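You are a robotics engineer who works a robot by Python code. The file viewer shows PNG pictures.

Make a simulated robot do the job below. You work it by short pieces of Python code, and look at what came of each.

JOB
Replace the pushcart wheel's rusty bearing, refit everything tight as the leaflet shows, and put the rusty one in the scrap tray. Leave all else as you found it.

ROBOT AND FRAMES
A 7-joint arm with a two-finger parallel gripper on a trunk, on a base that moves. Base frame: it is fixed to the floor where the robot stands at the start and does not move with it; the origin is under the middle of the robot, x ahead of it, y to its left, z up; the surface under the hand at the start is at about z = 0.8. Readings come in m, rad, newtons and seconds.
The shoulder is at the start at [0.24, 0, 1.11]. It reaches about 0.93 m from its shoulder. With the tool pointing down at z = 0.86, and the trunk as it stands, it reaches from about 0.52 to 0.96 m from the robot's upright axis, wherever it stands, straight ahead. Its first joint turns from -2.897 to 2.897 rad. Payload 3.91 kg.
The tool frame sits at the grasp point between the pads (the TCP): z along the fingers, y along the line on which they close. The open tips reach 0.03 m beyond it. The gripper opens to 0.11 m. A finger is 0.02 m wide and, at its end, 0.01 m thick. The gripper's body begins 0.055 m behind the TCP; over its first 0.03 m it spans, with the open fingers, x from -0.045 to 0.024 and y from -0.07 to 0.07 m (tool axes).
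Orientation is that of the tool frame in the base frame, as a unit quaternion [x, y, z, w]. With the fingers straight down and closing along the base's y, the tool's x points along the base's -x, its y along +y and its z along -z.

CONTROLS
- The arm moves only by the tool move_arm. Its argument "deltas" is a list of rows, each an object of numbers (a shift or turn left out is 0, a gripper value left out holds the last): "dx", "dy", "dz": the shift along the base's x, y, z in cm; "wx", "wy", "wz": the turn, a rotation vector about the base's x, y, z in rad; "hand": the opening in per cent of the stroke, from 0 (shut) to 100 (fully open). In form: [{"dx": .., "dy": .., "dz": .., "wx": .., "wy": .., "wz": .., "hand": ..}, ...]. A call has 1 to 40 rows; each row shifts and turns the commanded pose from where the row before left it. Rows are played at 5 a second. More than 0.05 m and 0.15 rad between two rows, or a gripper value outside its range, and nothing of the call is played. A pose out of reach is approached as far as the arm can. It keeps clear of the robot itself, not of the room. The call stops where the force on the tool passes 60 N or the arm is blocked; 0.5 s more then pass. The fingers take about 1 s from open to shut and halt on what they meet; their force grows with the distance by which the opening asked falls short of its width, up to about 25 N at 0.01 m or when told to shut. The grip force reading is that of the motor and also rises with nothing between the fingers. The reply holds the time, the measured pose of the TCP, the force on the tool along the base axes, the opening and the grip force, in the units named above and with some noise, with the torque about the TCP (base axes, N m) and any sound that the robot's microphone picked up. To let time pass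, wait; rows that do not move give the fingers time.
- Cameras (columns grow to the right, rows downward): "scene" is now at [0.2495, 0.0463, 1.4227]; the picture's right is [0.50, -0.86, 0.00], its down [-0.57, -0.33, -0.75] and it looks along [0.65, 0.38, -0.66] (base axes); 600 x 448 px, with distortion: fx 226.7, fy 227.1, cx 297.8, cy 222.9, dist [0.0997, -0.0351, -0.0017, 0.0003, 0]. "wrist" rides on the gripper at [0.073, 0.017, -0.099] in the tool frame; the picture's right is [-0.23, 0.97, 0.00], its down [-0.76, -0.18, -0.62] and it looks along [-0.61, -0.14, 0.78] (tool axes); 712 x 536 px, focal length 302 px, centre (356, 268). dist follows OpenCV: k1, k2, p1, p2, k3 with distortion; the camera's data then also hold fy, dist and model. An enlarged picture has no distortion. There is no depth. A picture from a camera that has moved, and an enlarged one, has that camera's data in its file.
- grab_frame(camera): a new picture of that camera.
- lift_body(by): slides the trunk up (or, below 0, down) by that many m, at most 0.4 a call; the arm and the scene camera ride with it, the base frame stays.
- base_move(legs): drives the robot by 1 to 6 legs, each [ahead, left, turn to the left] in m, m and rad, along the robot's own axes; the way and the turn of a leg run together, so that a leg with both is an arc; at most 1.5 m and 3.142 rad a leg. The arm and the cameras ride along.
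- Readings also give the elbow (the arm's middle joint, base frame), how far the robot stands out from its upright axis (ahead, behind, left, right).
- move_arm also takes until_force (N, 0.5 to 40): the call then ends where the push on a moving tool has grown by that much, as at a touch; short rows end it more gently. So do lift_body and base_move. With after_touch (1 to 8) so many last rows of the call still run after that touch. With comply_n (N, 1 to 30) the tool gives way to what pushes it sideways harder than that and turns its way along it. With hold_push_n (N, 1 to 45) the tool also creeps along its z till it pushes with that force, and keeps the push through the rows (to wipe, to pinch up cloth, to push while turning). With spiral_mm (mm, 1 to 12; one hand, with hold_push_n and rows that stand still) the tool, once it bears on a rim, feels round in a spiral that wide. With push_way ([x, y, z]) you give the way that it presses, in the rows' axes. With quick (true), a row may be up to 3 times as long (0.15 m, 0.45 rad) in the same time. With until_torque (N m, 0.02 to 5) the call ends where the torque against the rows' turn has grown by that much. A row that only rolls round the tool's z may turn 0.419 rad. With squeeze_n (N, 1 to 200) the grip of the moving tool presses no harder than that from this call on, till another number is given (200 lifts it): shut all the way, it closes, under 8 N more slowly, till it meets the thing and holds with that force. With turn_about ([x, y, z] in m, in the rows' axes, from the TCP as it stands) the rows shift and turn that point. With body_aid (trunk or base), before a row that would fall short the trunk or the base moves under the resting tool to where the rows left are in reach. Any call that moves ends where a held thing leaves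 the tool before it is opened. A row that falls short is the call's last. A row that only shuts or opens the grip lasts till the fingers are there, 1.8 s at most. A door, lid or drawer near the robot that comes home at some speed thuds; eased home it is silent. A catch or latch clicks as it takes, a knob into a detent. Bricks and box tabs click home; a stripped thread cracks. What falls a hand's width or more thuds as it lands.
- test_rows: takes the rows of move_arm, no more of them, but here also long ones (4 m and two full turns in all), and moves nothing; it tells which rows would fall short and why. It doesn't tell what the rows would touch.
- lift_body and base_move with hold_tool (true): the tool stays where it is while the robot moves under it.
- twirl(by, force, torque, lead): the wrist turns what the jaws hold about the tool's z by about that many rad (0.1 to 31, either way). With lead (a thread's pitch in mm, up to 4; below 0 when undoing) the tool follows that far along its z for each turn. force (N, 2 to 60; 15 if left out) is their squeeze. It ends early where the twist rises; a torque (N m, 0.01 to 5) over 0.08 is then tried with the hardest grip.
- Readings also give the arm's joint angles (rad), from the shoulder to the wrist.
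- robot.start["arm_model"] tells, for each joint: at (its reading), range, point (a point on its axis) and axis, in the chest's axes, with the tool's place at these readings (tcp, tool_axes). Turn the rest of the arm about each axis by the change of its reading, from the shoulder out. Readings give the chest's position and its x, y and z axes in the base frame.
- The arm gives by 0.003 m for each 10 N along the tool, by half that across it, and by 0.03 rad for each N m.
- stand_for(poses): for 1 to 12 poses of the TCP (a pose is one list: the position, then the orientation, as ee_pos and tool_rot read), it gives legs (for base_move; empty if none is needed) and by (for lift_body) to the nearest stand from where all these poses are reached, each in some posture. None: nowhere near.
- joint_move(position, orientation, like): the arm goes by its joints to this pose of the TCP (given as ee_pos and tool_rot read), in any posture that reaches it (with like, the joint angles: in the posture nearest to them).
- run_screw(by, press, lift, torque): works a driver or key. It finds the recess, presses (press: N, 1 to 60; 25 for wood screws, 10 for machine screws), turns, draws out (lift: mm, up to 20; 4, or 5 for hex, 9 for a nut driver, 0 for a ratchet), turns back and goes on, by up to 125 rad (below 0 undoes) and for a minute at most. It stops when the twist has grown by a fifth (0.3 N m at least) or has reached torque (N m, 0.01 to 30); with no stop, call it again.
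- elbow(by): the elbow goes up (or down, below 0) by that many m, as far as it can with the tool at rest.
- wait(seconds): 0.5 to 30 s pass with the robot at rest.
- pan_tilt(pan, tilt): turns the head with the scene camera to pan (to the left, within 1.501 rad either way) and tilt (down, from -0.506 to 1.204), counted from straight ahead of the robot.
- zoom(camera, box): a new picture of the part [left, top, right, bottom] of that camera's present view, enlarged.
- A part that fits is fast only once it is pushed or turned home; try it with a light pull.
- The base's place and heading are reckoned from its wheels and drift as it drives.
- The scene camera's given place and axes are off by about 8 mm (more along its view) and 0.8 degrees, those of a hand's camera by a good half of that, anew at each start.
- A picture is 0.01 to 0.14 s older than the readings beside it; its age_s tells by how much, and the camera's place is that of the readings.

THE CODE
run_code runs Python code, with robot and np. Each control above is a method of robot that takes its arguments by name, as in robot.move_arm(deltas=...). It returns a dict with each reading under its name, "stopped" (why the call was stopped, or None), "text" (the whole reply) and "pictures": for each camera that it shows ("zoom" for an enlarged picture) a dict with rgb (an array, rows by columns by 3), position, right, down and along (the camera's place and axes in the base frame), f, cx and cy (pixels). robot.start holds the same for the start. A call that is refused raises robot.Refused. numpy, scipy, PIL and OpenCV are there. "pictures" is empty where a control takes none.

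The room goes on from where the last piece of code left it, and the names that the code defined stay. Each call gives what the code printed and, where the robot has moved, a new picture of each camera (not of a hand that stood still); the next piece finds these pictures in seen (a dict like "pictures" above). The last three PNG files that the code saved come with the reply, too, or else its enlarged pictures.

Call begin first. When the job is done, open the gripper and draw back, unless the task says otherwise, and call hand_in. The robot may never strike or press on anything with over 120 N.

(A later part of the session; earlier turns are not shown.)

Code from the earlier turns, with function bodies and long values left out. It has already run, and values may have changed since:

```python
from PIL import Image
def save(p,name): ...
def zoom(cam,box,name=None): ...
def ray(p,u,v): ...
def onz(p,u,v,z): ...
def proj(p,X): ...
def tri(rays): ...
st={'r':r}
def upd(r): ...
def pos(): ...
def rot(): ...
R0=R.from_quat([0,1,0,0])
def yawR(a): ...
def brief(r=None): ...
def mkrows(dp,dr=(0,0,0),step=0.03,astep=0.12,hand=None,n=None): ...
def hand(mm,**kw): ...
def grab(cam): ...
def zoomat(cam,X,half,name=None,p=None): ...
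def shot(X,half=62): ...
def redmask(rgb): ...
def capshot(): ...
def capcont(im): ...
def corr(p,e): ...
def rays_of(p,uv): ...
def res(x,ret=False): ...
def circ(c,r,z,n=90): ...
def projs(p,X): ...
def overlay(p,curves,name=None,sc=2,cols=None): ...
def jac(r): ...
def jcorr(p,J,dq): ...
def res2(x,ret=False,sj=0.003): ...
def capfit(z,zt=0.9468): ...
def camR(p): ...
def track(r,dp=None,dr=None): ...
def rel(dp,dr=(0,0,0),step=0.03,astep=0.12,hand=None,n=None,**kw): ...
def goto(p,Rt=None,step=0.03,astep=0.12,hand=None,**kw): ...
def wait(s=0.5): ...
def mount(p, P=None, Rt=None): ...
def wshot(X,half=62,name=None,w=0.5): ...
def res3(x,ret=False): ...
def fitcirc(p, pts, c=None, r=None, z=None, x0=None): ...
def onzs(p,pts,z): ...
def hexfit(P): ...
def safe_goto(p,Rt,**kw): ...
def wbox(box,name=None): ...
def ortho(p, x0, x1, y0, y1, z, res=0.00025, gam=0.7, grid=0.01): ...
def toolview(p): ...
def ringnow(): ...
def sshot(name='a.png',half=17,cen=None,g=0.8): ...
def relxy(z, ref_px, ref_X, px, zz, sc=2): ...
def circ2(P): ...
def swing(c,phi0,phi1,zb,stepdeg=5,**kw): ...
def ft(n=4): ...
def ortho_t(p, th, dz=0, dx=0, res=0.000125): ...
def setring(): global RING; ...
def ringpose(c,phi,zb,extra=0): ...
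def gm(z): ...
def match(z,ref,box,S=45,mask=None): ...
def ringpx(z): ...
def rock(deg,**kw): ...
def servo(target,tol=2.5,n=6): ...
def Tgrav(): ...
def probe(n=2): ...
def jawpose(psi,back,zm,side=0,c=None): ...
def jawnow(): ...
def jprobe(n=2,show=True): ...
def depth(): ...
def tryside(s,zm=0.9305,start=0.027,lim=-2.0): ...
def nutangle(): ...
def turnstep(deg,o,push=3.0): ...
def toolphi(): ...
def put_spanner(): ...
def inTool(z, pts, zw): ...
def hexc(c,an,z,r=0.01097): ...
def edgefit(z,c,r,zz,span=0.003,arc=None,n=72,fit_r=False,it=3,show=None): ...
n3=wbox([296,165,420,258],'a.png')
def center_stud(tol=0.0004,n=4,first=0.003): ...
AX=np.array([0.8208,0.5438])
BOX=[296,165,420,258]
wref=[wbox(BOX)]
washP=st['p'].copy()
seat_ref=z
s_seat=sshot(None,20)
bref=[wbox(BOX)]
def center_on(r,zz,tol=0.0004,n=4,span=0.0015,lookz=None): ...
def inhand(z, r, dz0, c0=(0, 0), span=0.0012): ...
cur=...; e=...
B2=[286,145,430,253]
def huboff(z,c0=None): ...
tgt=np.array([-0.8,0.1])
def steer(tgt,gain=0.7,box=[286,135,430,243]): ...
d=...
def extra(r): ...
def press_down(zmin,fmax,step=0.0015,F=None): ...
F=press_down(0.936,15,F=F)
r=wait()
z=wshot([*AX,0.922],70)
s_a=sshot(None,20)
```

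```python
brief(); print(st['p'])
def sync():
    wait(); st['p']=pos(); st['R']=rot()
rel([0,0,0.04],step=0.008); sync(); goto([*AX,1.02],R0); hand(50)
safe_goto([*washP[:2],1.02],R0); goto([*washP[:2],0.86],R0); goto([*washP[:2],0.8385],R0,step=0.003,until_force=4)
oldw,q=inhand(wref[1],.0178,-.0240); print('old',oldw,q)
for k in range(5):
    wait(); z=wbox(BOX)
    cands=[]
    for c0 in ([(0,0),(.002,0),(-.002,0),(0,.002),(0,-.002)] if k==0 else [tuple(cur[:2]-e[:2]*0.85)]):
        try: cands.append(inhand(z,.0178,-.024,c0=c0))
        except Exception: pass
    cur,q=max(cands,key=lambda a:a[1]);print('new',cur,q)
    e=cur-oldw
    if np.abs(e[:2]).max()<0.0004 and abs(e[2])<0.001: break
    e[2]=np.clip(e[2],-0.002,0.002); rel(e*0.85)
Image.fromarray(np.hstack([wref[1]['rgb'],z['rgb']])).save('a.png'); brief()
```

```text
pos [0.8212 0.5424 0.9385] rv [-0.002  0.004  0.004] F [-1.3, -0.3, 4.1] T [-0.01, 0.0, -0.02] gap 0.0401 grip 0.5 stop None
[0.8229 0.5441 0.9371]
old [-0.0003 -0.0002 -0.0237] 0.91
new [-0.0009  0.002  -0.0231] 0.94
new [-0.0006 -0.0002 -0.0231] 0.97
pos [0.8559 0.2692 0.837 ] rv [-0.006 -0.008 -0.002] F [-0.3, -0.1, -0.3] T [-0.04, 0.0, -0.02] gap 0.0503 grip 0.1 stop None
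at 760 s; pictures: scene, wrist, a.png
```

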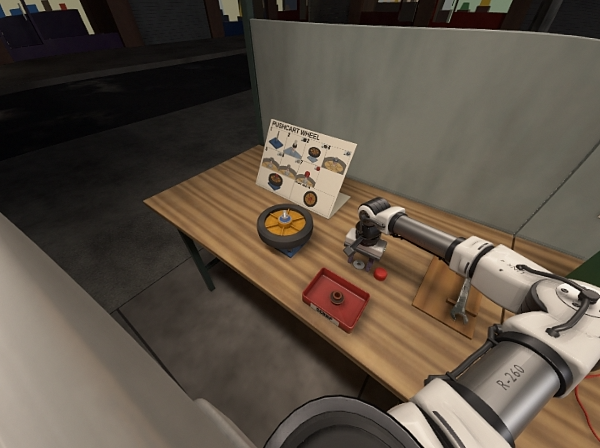

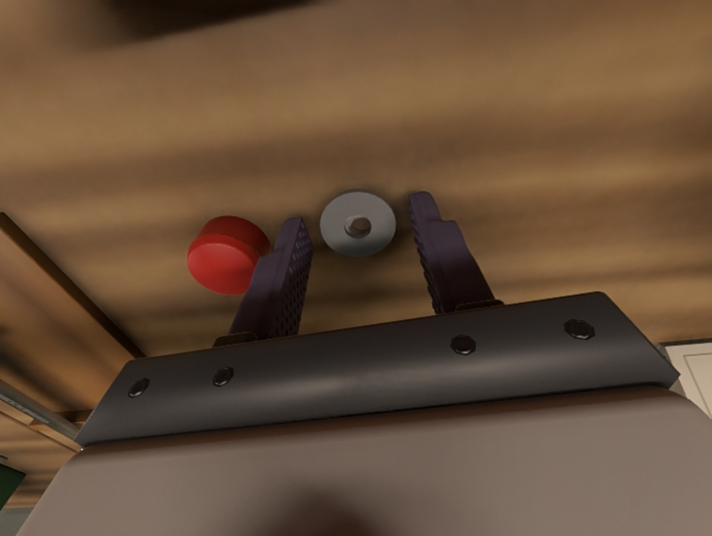

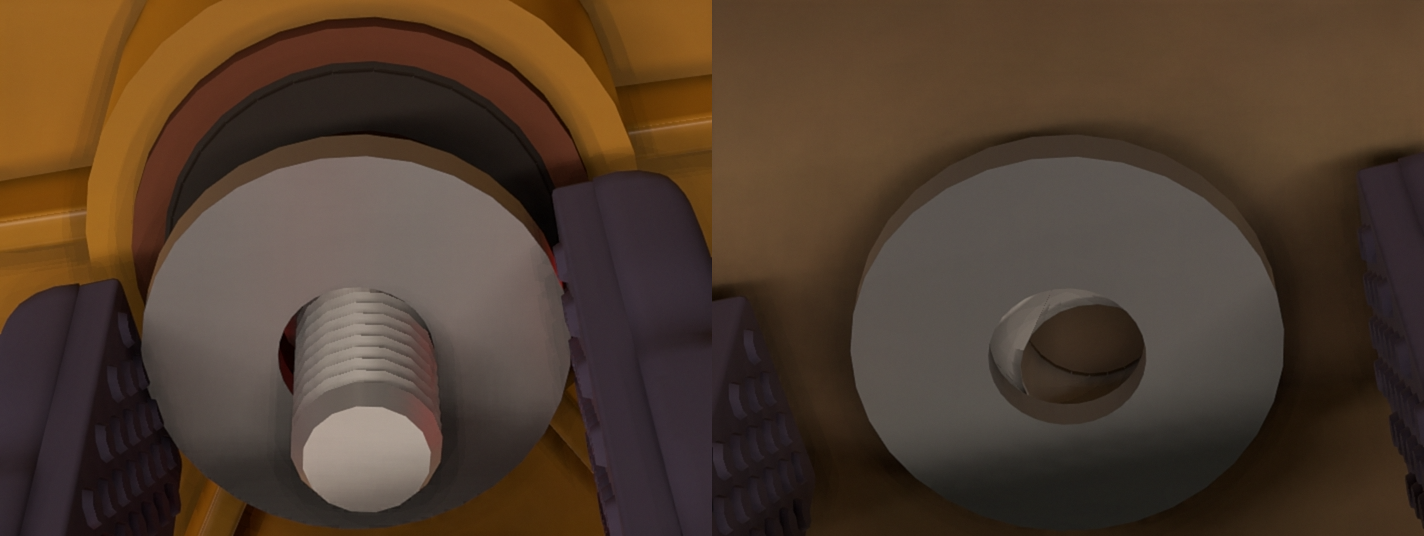

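```python
hand(0,squeeze_n=15); wait(1); brief()
rel([0,0,0.03],step=0.005); wait(); cur,q=inhand(wbox(BOX),.0178,-.024);print(cur,q)
goto([*washP[:2],1.02],R0); safe_goto([0.8218,0.5432,1.02],R0); goto([0.8218,0.5432,0.978],R0,step=0.01)
for w in wref: print(w['P'][2],huboff(w))
tgt=np.array([-0.2,-0.1])
for k in range(4):
    d,F=steer(tgt)
    if np.linalg.norm(d)<0.0003: break
    rel([*d,0])
z=wbox(BOX); Image.fromarray(np.hstack([wref[7]['rgb'],z['rgb']])).save('a.png'); brief()
```

```text
pos [0.8561 0.2689 0.837 ] rv [ 0.002 -0.004  0.002] F [0.4, 0.3, -0.7] T [0.0, -0.03, 0.01] gap 0.0349 grip 13.9 stop None
[-0.0004 -0.0002 -0.0231] 0.95
0.949325 (array([-0.1333,  0.0323]), 0.8)
0.953325 (array([0.5537, 0.4664]), 0.83)
0.957325 (array([0.3006, 0.5624]), 0.91)
0.961325 (array([0.2956, 0.5778]), 0.93)
0.965325 (array([0.4051, 0.493 ]), 1.0)
0.969325 (array([-0.3636,  0.0476]), 0.89)
0.973325 (array([-0.0789,  0.4343]), 1.0)
0.977325 (array([-0.2183,  0.5433]), 1.0)
[822.  543.2 977.9] hub [-0.7 -0.1] 1.0 F [0.01, 0.41, -0.45] T [0.0, -0.01, 0.04]
[821.7 543.2 977.9] hub [-0.7 -0.1] 1.0 F [-0.29, 0.0, -0.42] T [0.02, 0.0, 0.01]
[821.3 543.2 977.9] hub [ 0.4 -0.3] 0.96 F [0.09, -0.13, -0.33] T [0.01, 0.02, 0.02]
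[821.8 543.1 977.9] hub [ 0.4 -0.3] 1.0 F [-0.12, 0.15, -0.02] T [0.02, 0.03, 0.05]
pos [0.8218 0.5421 0.9775] rv [-0.002  0.    -0.002] F [-0.7, 0.2, 0.6] T [-0.02, -0.02, -0.04] gap 0.0349 grip 13.8 stop None
at 773 s; pictures: scene, wrist, a.png
```

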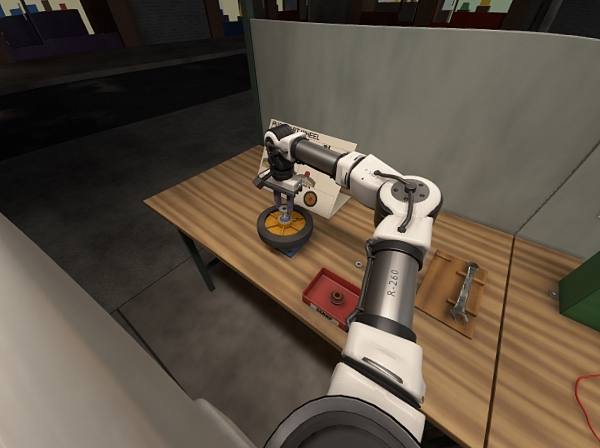

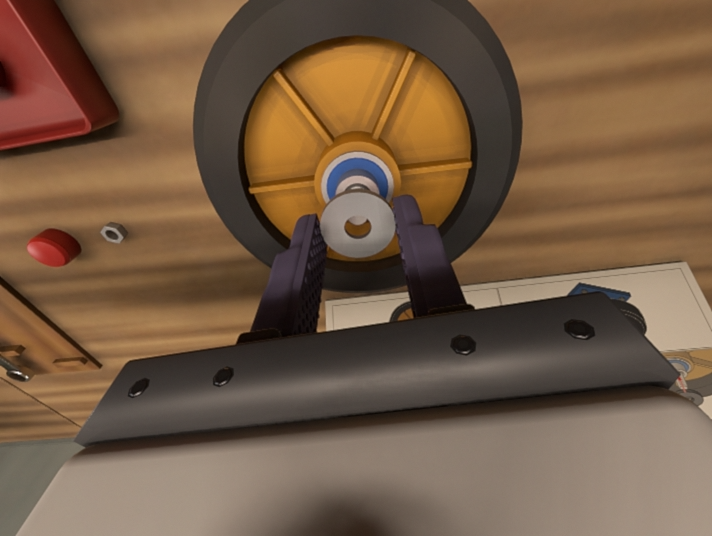

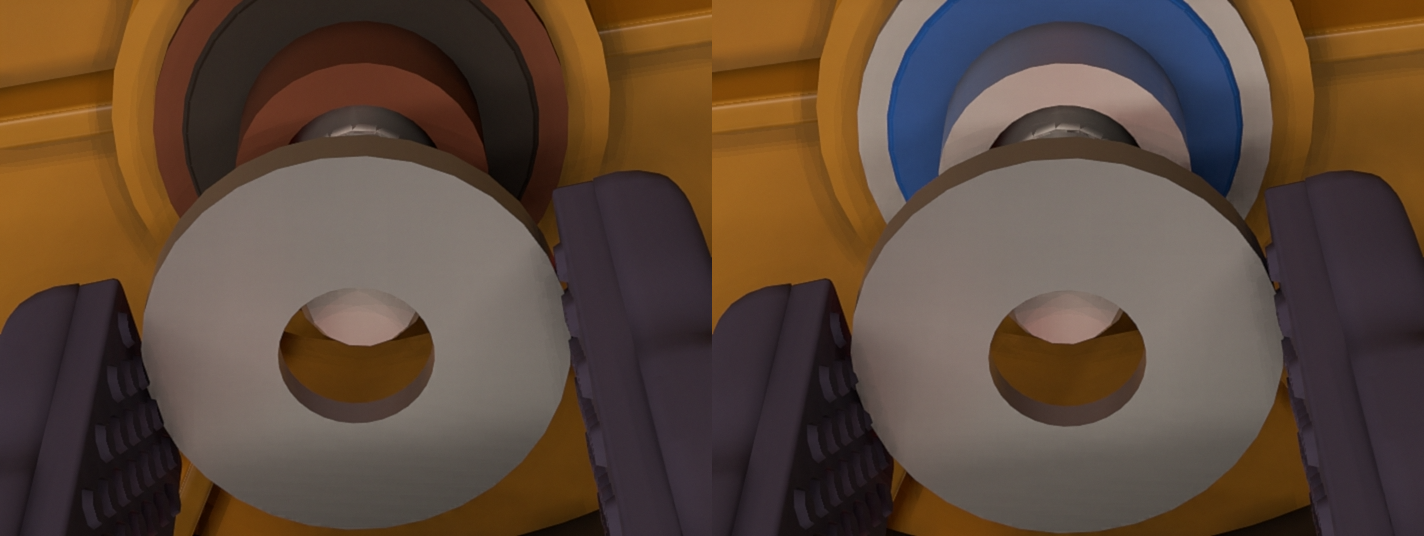

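```python
d,F=steer(tgt)
while st['p'][2]>0.9455:
    r=rel([*(d*0.7),-0.002],step=0.0007); d,F=steer(tgt)
    if F[2]>2.5: break
z=wbox(BOX,'a.png'); s_a=sshot('b.png',20); brief()
```

```text
[822.2 543.  977.9] hub [-0.5 -0.2] 1.0 F [0.14, 0.44, -0.27] T [-0.01, -0.01, 0.02]
[822.  542.9 975.9] hub [ 0.8 -0.5] 1.0 F [-0.3, 0.02, -0.43] T [-0.02, 0.01, -0.03]
[822.5 542.7 973.9] hub [-0.4 -0.3] 1.0 F [-0.08, -0.13, -0.25] T [0.02, 0.02, 0.02]
[822.4 542.6 971.9] hub [-0.3 -0.4] 1.0 F [-0.02, -0.33, -0.46] T [0.02, 0.02, 0.0]
[822.4 542.5 969.9] hub [-0.5 -0.4] 1.0 F [0.21, -0.04, 0.19] T [0.01, -0.02, 0.01]
[822.2 542.3 967.9] hub [0.2 0.2] 1.0 F [0.24, 0.05, -0.42] T [-0.02, -0.01, 0.03]
[822.4 542.5 965.9] hub [0.2 0.1] 1.0 F [0.2, -0.13, 0.0] T [0.02, 0.01, 0.02]
[822.6 542.6 963.9] hub [-0.4 -0.1] 0.97 F [-0.14, 0.15, -0.44] T [-0.01, 0.02, 0.01]
[822.5 542.6 961.9] hub [-0.1  0.3] 0.99 F [-0.76, -0.35, -0.31] T [-0.03, -0.04, -0.01]
[822.6 542.8 959.9] hub [-0.4 -0. ] 0.97 F [0.05, -0.21, -0.17] T [-0.03, -0.03, 0.01]
[822.5 542.8 957.9] hub [-0.2 -0.1] 1.0 F [0.5, 0.28, -0.26] T [0.01, 0.0, -0.01]
[822.5 542.8 955.9] hub [-0.4 -0.1] 0.93 F [-0.22, -0.04, -0.03] T [0.0, 0.0, 0.0]
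[822.4 542.8 953.9] hub [-0.3 -0.2] 0.92 F [-0.04, 0.37, -0.61] T [-0.01, -0.02, 0.03]
[822.3 542.8 951.9] hub [-0.3 -0.2] 0.93 F [-0.12, 0.31, -0.32] T [0.03, 0.01, -0.02]
[822.2 542.7 949.9] hub [-0.5 -0.2] 0.91 F [-0.11, 0.08, -0.42] T [-0.01, -0.02, -0.01]
[822.1 542.7 947.9] hub [-0.9 -0. ] 0.93 F [0.51, -0.34, 4.19] T [-0.03, -0.04, -0.01]
pos [0.8226 0.5429 0.9478] rv [-0.002  0.    -0.002] F [-0.6, -0.5, 4.1] T [-0.03, -0.04, -0.01] gap 0.0349 grip 13.9 stop None
at 794 s; pictures: scene, wrist, a.png, b.png
```

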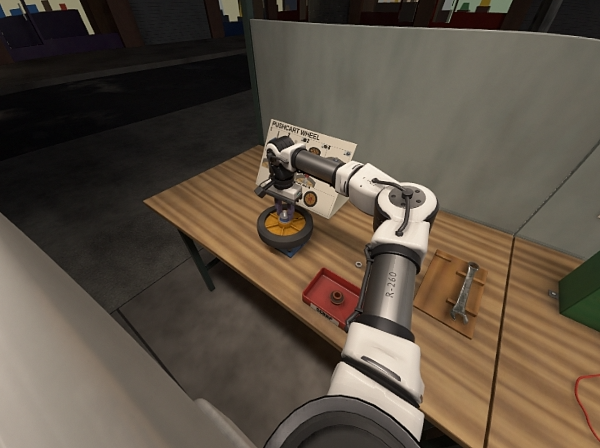

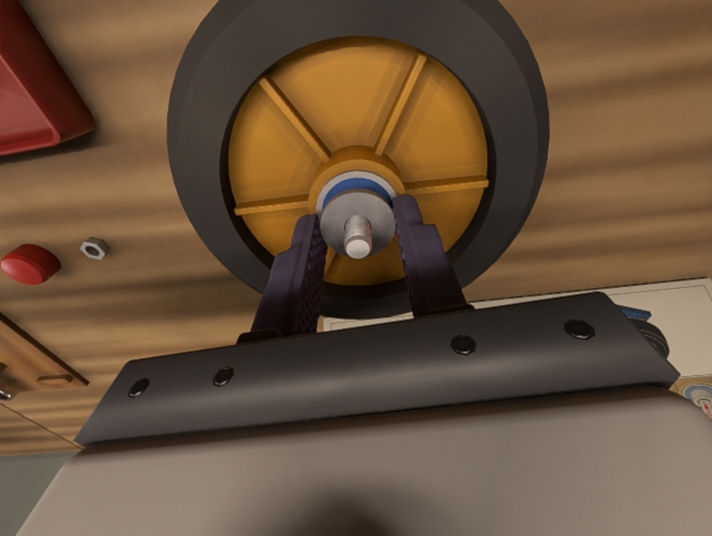

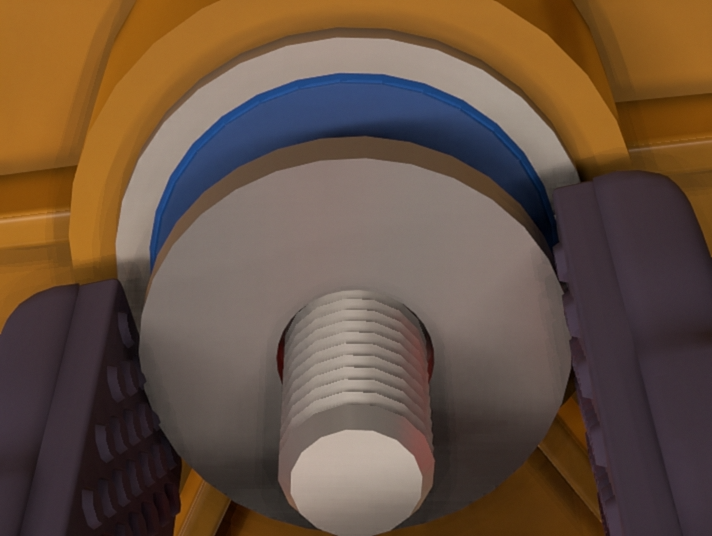

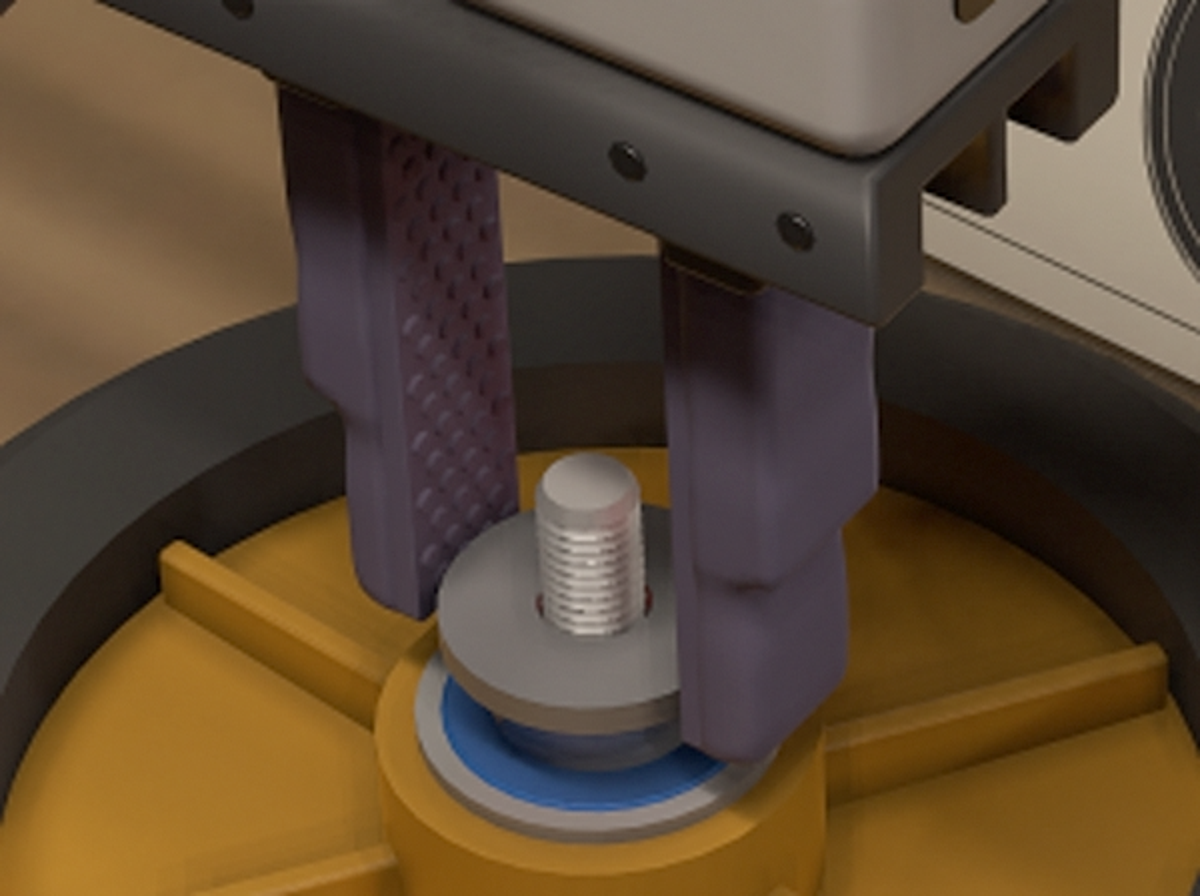

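```python
rel([0,0,0.001]); hand(50); wait(); rel([0,0,0.035],step=0.008); goto([*AX,1.02],R0); hand(32)
safe_goto([0.8575,0.2710,1.02],R0); goto([0.8575,0.2710,0.85],R0); goto([0.8575,0.2710,0.8325],R0,step=0.003,until_force=4); wait()
z=wbox(BOX); brief()
overlay(z,[hexc(st['p'],0,.8107),hexc(st['p'],0,.80)],'a.png')
```

```text
pos [0.8579 0.271  0.8318] rv [-0.002  0.     0.   ] F [-0.9, 0.4, -0.6] T [0.01, 0.03, 0.02] gap 0.0319 grip 0.0 stop None
at 805 s; pictures: scene, wrist, a.png
```

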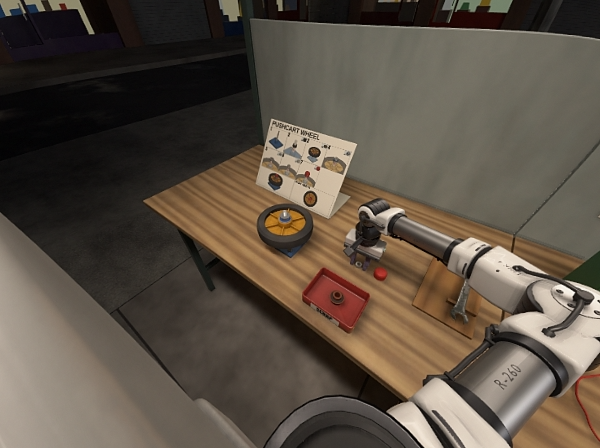

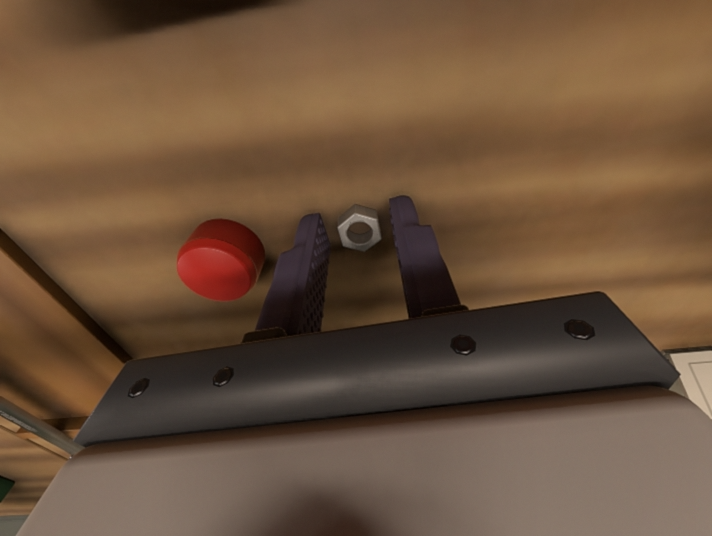

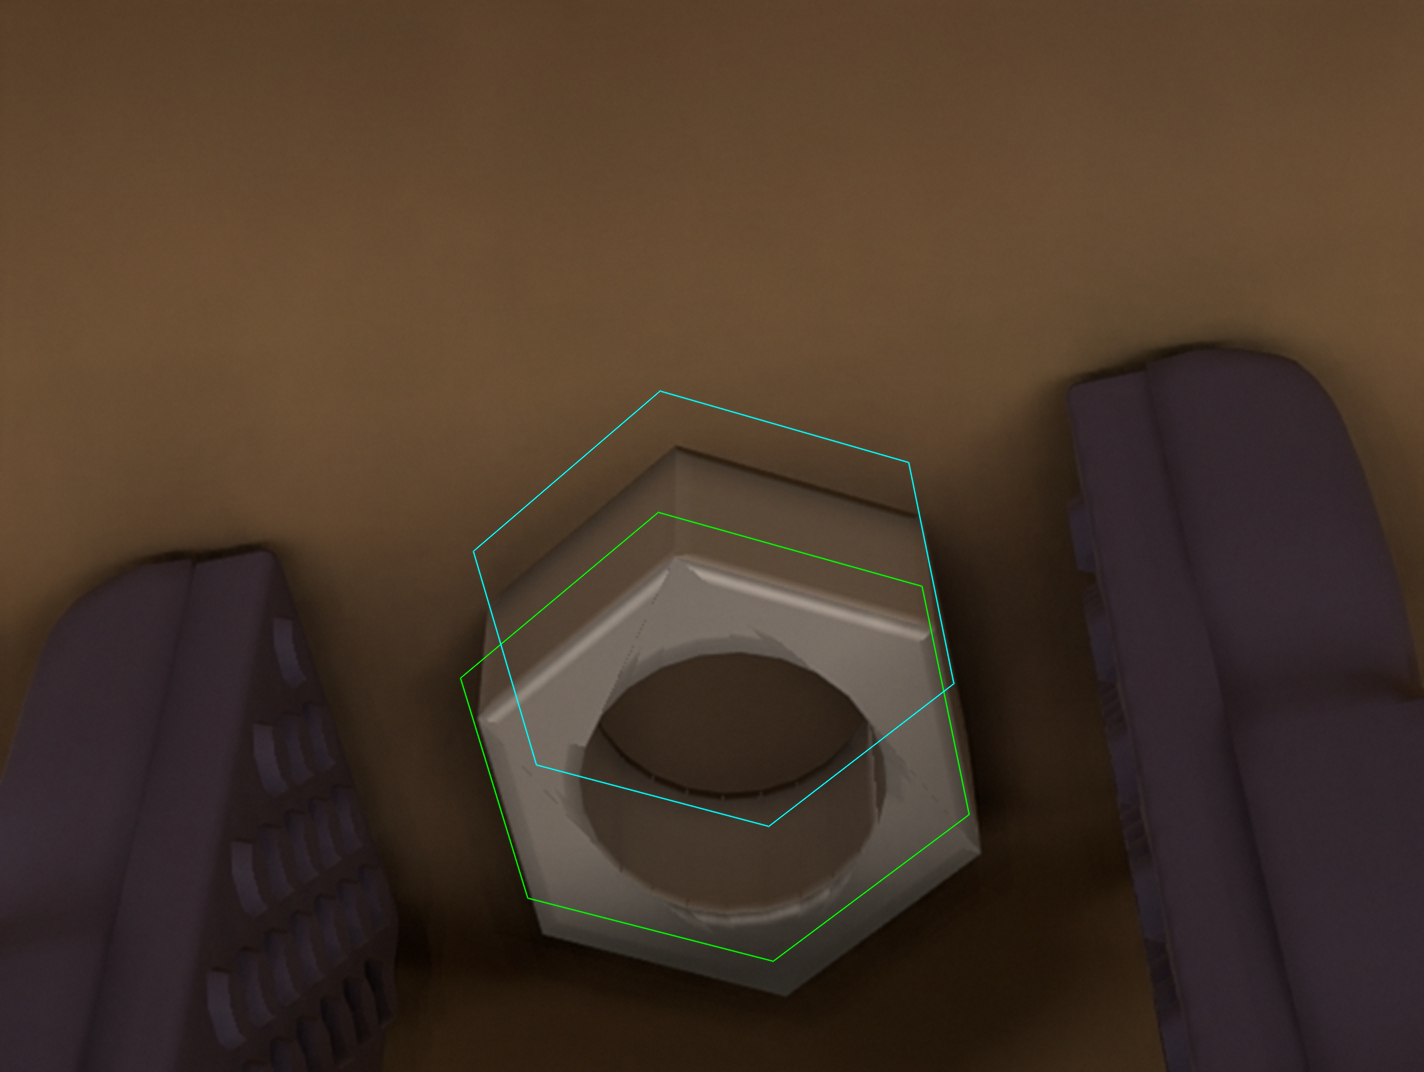

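```python
q0=mount(z,np.zeros(3),R0)
pts=np.array([(680,555),(931,630),(981,853),(786,996),(543,933),(478,719)])/2
for dz in (-0.0205,-0.0215,-0.0225): print(dz,hexfit(onzs(q0,pts,dz)))
print('ref',onzs(mount(n3,np.zeros(3),R0),[(328,263),(385,483)],-0.0215))
nz=z
def shift_of(z,ref,box):
    a,m=match(z,ref,box,S=40);return a/2,m
c=hexfit(onzs(q0,pts,-0.0213))[0]; e=c-np.array([0.0001,0])
for k in range(4):
    rel([*e*0.9,0]); wait(); z=wbox(BOX); s,m=shift_of(z,nz,(235,215,495,500))
    c=hexfit(onzs(q0,pts+s,-0.0213))[0]; e=c-np.array([0.0001,0]); print(s,m,c)
    if np.abs(e).max()<0.0003: break
hand(0,squeeze_n=15); wait(1); brief(); rel([0,0,0.03],step=0.005); wait(); z=wbox(BOX)
Image.fromarray(np.hstack([n3['rgb'],z['rgb']])).save('a.png'); nut_in=z
```

```text
-0.0205 (array([0.0013, 0.0003]), np.float64(0.010809443427117184), np.float64(-0.26165238660300033))
-0.0215 (array([0.0019, 0.0002]), np.float64(0.010898413108302684), np.float64(-0.2616523866030023))
-0.0225 (array([0.0025, 0.0001]), np.float64(0.010987382789488187), np.float64(-0.26165238660299456))
ref [[-0.0105 -0.0002 -0.0215]
 [ 0.0111 -0.0002 -0.0215]]
[-13.8097 -12.7999] 0.9014887809753418 [ 0.0003 -0.0006]
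[ -5.178  -20.9798] 0.8427484035491943 [-0.0003  0.0003]
[ -5.4706 -20.7888] 0.8425083756446838 [-0.0003  0.0002]
[ -5.4369 -20.8561] 0.8420373797416687 [-0.0003  0.0002]
pos [0.86   0.2706 0.8319] rv [-0.002  0.     0.   ] F [0.3, 0.4, 0.5] T [-0.03, 0.0, -0.05] gap 0.0187 grip 15.1 stop None
at 812 s; pictures: scene, wrist, a.png
```

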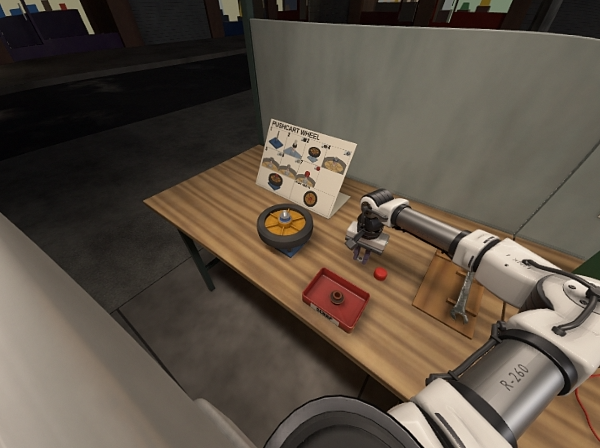

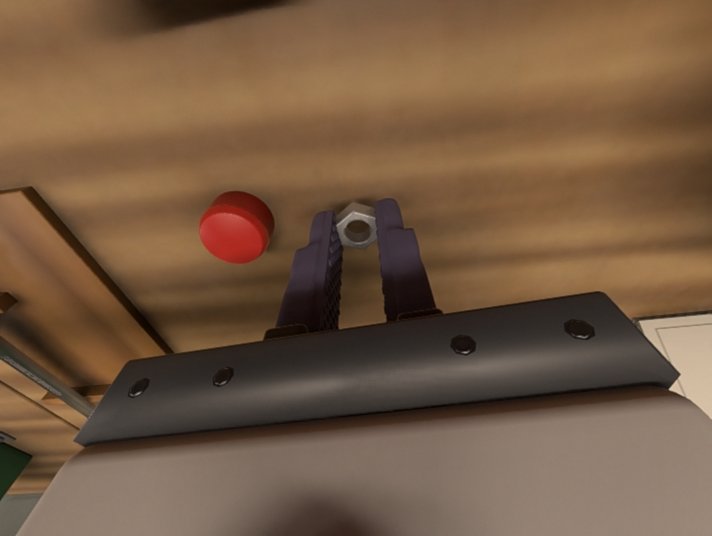

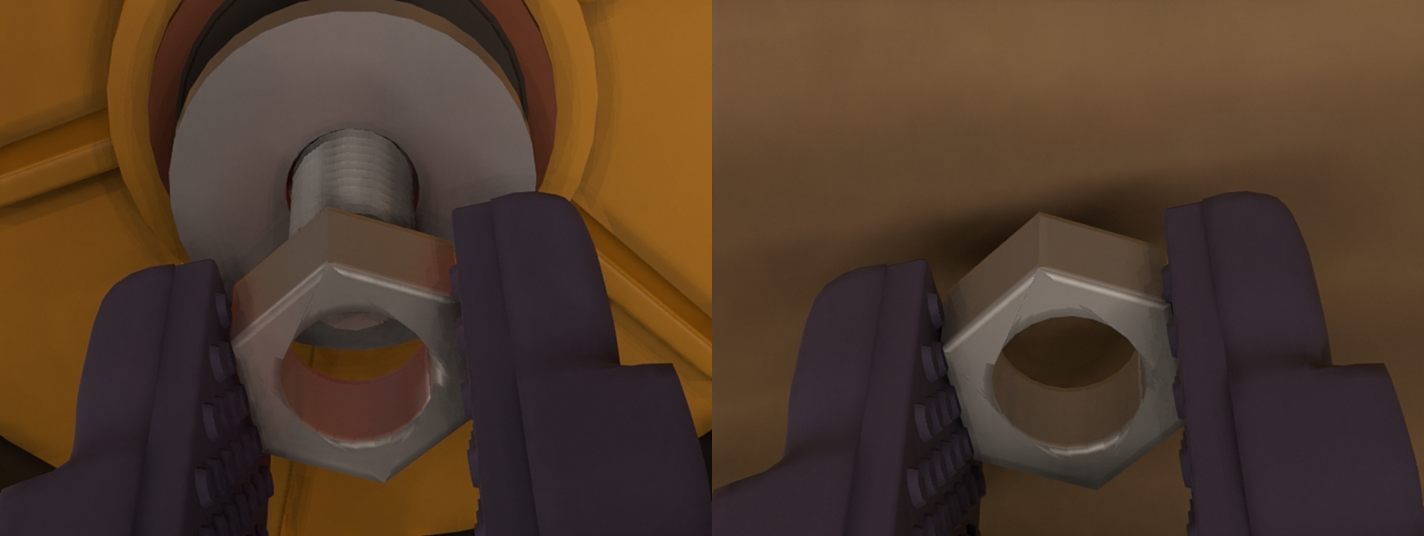

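```python
goto([0.86,0.271,1.02],R0); safe_goto([0.8220,0.5428,1.02],R0); goto([0.8220,0.5428,0.980],R0,step=0.01)
tgt=np.array([0.3,-0.1])
for k in range(3):
    d,F=steer(tgt)
    if np.linalg.norm(d)<0.0003: break
    rel([*d,0])
while st['p'][2]>0.958:
    r=rel([*(d*0.7),-0.0015],step=0.0007); ex=extra(r); d,F=steer(tgt)
    if ex: print(ex)
    if F[2]>2.5: break
z=wbox(BOX,'a.png'); s_a=sshot('b.png',20); brief()
```

```text
[822.5 542.9 979.7] hub [-0.9  0.4] 1.0 F [-0.34, -0.11, -0.14] T [-0.02, 0.0, 0.02]
[821.7 543.2 979.7] hub [-0.4 -0.5] 1.0 F [-0.04, -0.01, 0.1] T [0.04, -0.02, 0.05]
[821.2 543.  979.7] hub [0.4 0.1] 1.0 F [-0.42, 0.09, -0.5] T [0.02, -0.04, -0.02]
[821.3 543.1 978.2] hub [0.4 0.1] 0.99 F [0.21, 0.27, 0.15] T [-0.01, -0.02, -0.02]
[821.3 543.2 976.7] hub [ 0.6 -0.3] 1.0 F [0.02, -0.1, -0.38] T [0.01, 0.03, 0.03]
[821.5 543.1 975.2] hub [ 0.8 -0.4] 1.0 F [-0.23, 0.2, -0.48] T [0.02, 0.01, 0.02]
[821.7 543.  973.7] hub [0.1 0.5] 1.0 F [-0.44, -0.01, 0.09] T [-0.03, 0.0, 0.0]
[821.6 543.3 972.2] hub [-0.   0.5] 1.0 F [-0.24, 0.29, -0.23] T [0.05, -0.01, -0.01]
[821.4 543.6 970.7] hub [ 0.5 -0.2] 1.0 F [0.1, -0.09, -0.59] T [0.01, 0.0, 0.04]
[821.5 543.5 969.2] hub [ 0.4 -0.2] 1.0 F [0.39, 0.05, -0.04] T [0.05, 0.02, -0.02]
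[821.6 543.5 967.7] hub [ 0.3 -0.2] 0.94 F [0.33, -0.15, -0.74] T [0.02, -0.04, -0.02]
[821.6 543.4 966.2] hub [ 0.4 -0.2] 1.0 F [-0.22, -0.15, -0.16] T [0.0, -0.01, 0.01]
[821.6 543.4 964.7] hub [0.5 0. ] 0.96 F [2.01, -0.13, -0.13] T [-0.02, -0.06, 0.0]
[821.7 543.4 963.2] hub [ 0.1 -0.2] 0.92 F [0.73, -0.54, 0.11] T [-0.04, -0.04, -0.01]
[821.7 543.4 961.7] hub [-0.2  0.1] 0.86 F [0.65, -0.92, -0.79] T [0.0, -0.01, -0.04]
[821.4 543.4 960.2] hub [-0.6  0.2] 0.69 F [1.11, -0.45, 3.97] T [-0.04, 0.01, 0.0]
pos [0.8219 0.5427 0.9633] rv [-0.002  0.     0.   ] F [0.2, -0.2, 3.6] T [-0.04, 0.01, 0.0] gap 0.0187 grip 14.8 stop None
at 836 s; pictures: scene, wrist, a.png, b.png
```

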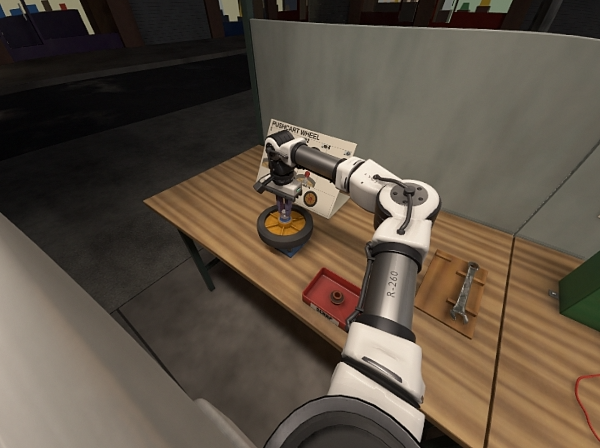

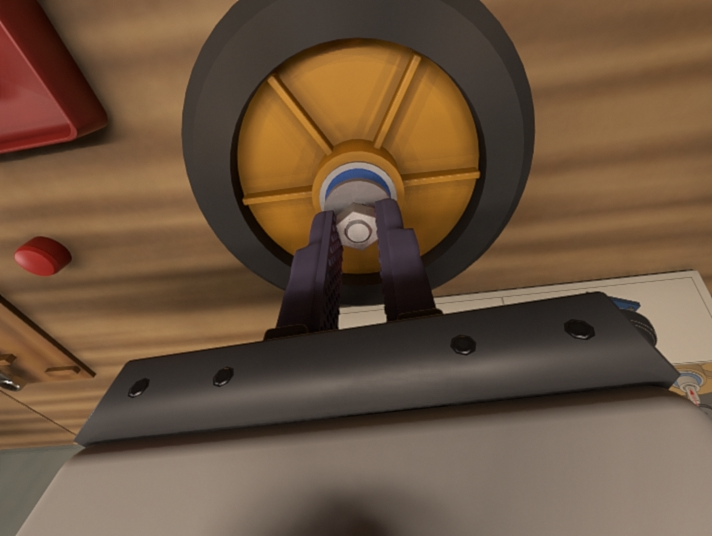

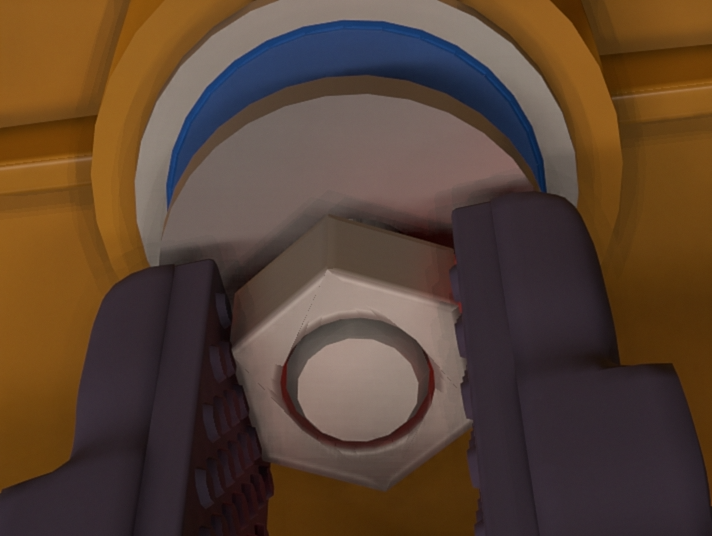

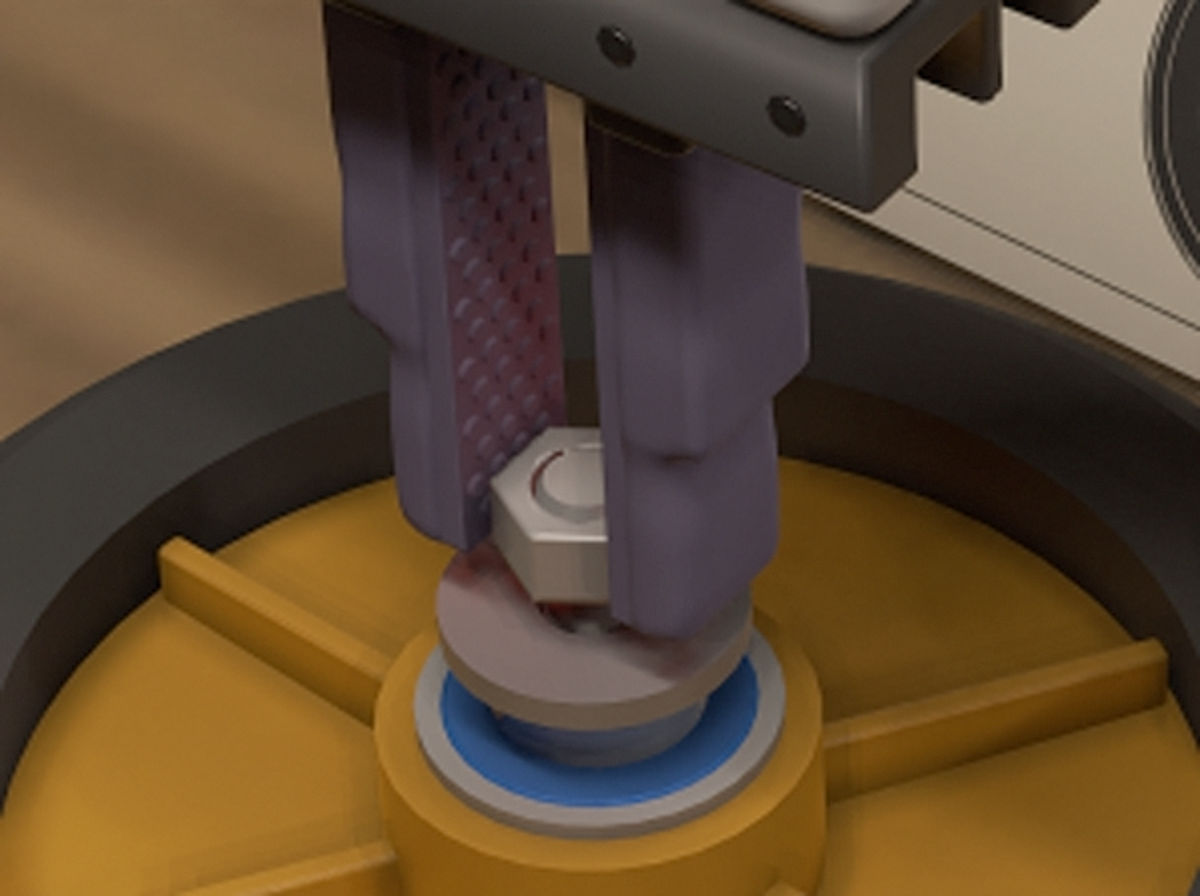

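```python
r=track(robot.twirl(by=6.28,force=15,lead=1.75)); print(r['text'])
z=wbox(BOX,'a.png'); s_a=sshot('b.png',20)
```

```text
time_s: 853.3
ee_pos: [0.8204, 0.5421, 0.9604]
tool_rot: [1.0, 0.004, 0.001, -0.001]
ft_force: [0.5, -1.1, 0.1]
mean force: [-0.1, 0.13, -0.44]
ft_torque: [-0.02, -0.01, -0.04]
finger_gap: 0.0297
grasp_force: 0.1
joint angles: [-0.079, 1.885, -1.845, 1.325, -1.196, 1.391, 1.312]
elbow: [0.6999, 0.2032, 1.2174]
trunk travel left (down, up): [-0.63, 0.053]
robot x, y, heading: [0.1179, 0.1454, -0.002]
stands out: [0.801, 0.34, 0.456, 0.34]
chest position: [0.2578, 0.1479, 1.1137]
chest axes: [[1.0, -0.007, 0.0], [0.007, 1.0, 0.0], [0.0, 0.0, 1.0]]
head pan, tilt: [0.6, 0.752]
fingers rolled: 6.283
strokes: 3
at 853 s; pictures: scene, wrist, a.png, b.png
```

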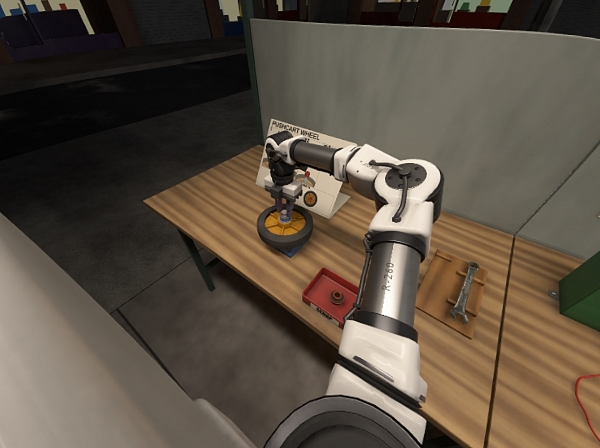

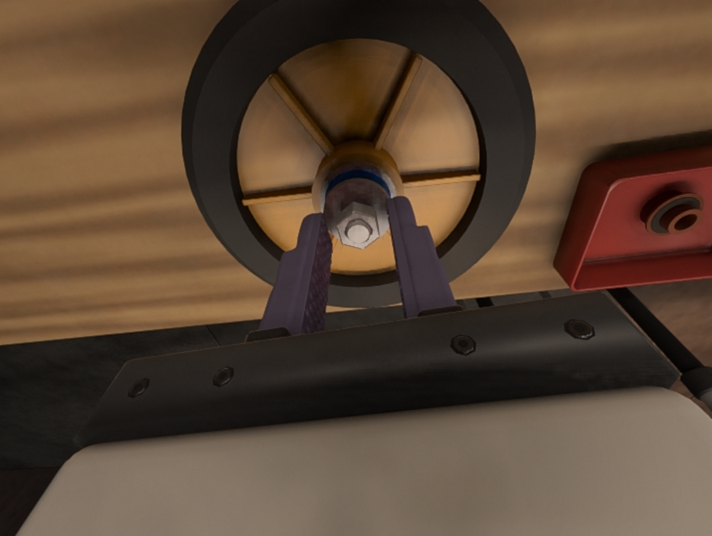

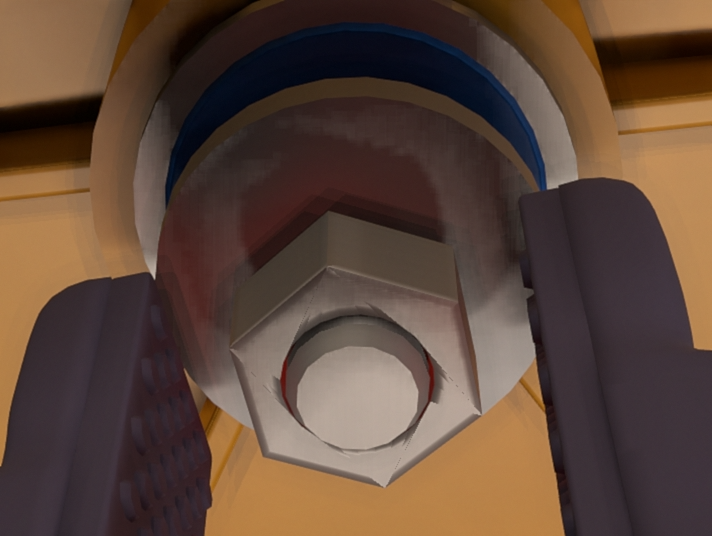

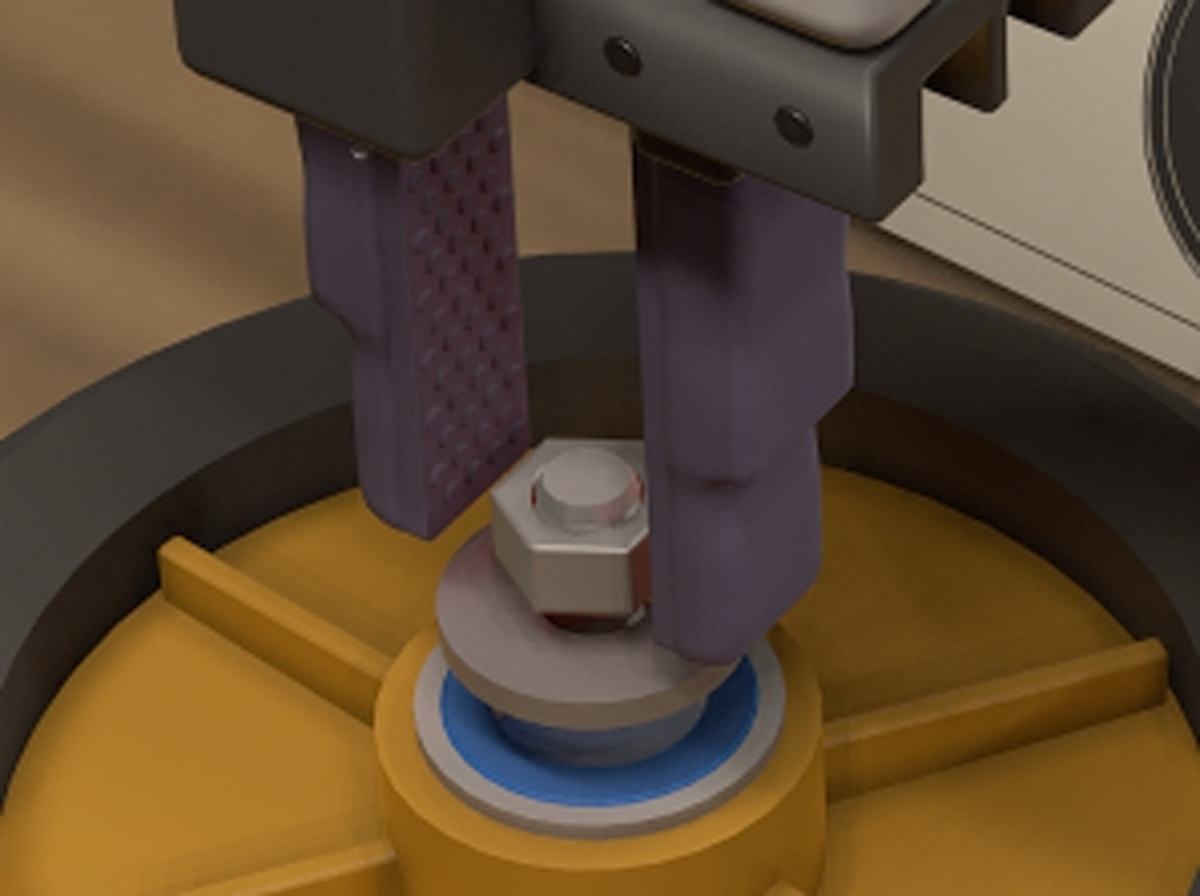

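```python
rel([0,0,0.0008])
r=track(robot.twirl(by=25,force=15,lead=1.75,torque=0.2)); print(r['text'])
z=wbox(BOX,'a.png'); s_a=sshot('b.png',20)
```

```text
time_s: 930.5
ee_pos: [0.8223, 0.5431, 0.957]
tool_rot: [0.794, 0.607, 0.006, -0.005]
ft_force: [0.6, 0.1, 0.3]
mean force: [0.07, 0.15, 0.01]
ft_torque: [0.02, -0.03, 0.0]
finger_gap: 0.0299
grasp_force: 0.2
joint angles: [-0.049, 1.763, -1.688, 1.332, -1.354, 1.489, 0.051]
elbow: [0.7116, 0.1926, 1.18]
trunk travel left (down, up): [-0.63, 0.053]
robot x, y, heading: [0.1179, 0.1454, -0.002]
stands out: [0.761, 0.34, 0.492, 0.34]
chest position: [0.2578, 0.1479, 1.1137]
chest axes: [[1.0, -0.007, 0.0], [0.007, 1.0, 0.0], [0.0, 0.0, 1.0]]
head pan, tilt: [0.6, 0.752]
fingers rolled: 18.5
strokes: 9
stopped: the twist at the wrist rose to the torque asked for
at 931 s; pictures: scene, wrist, a.png, b.png
```

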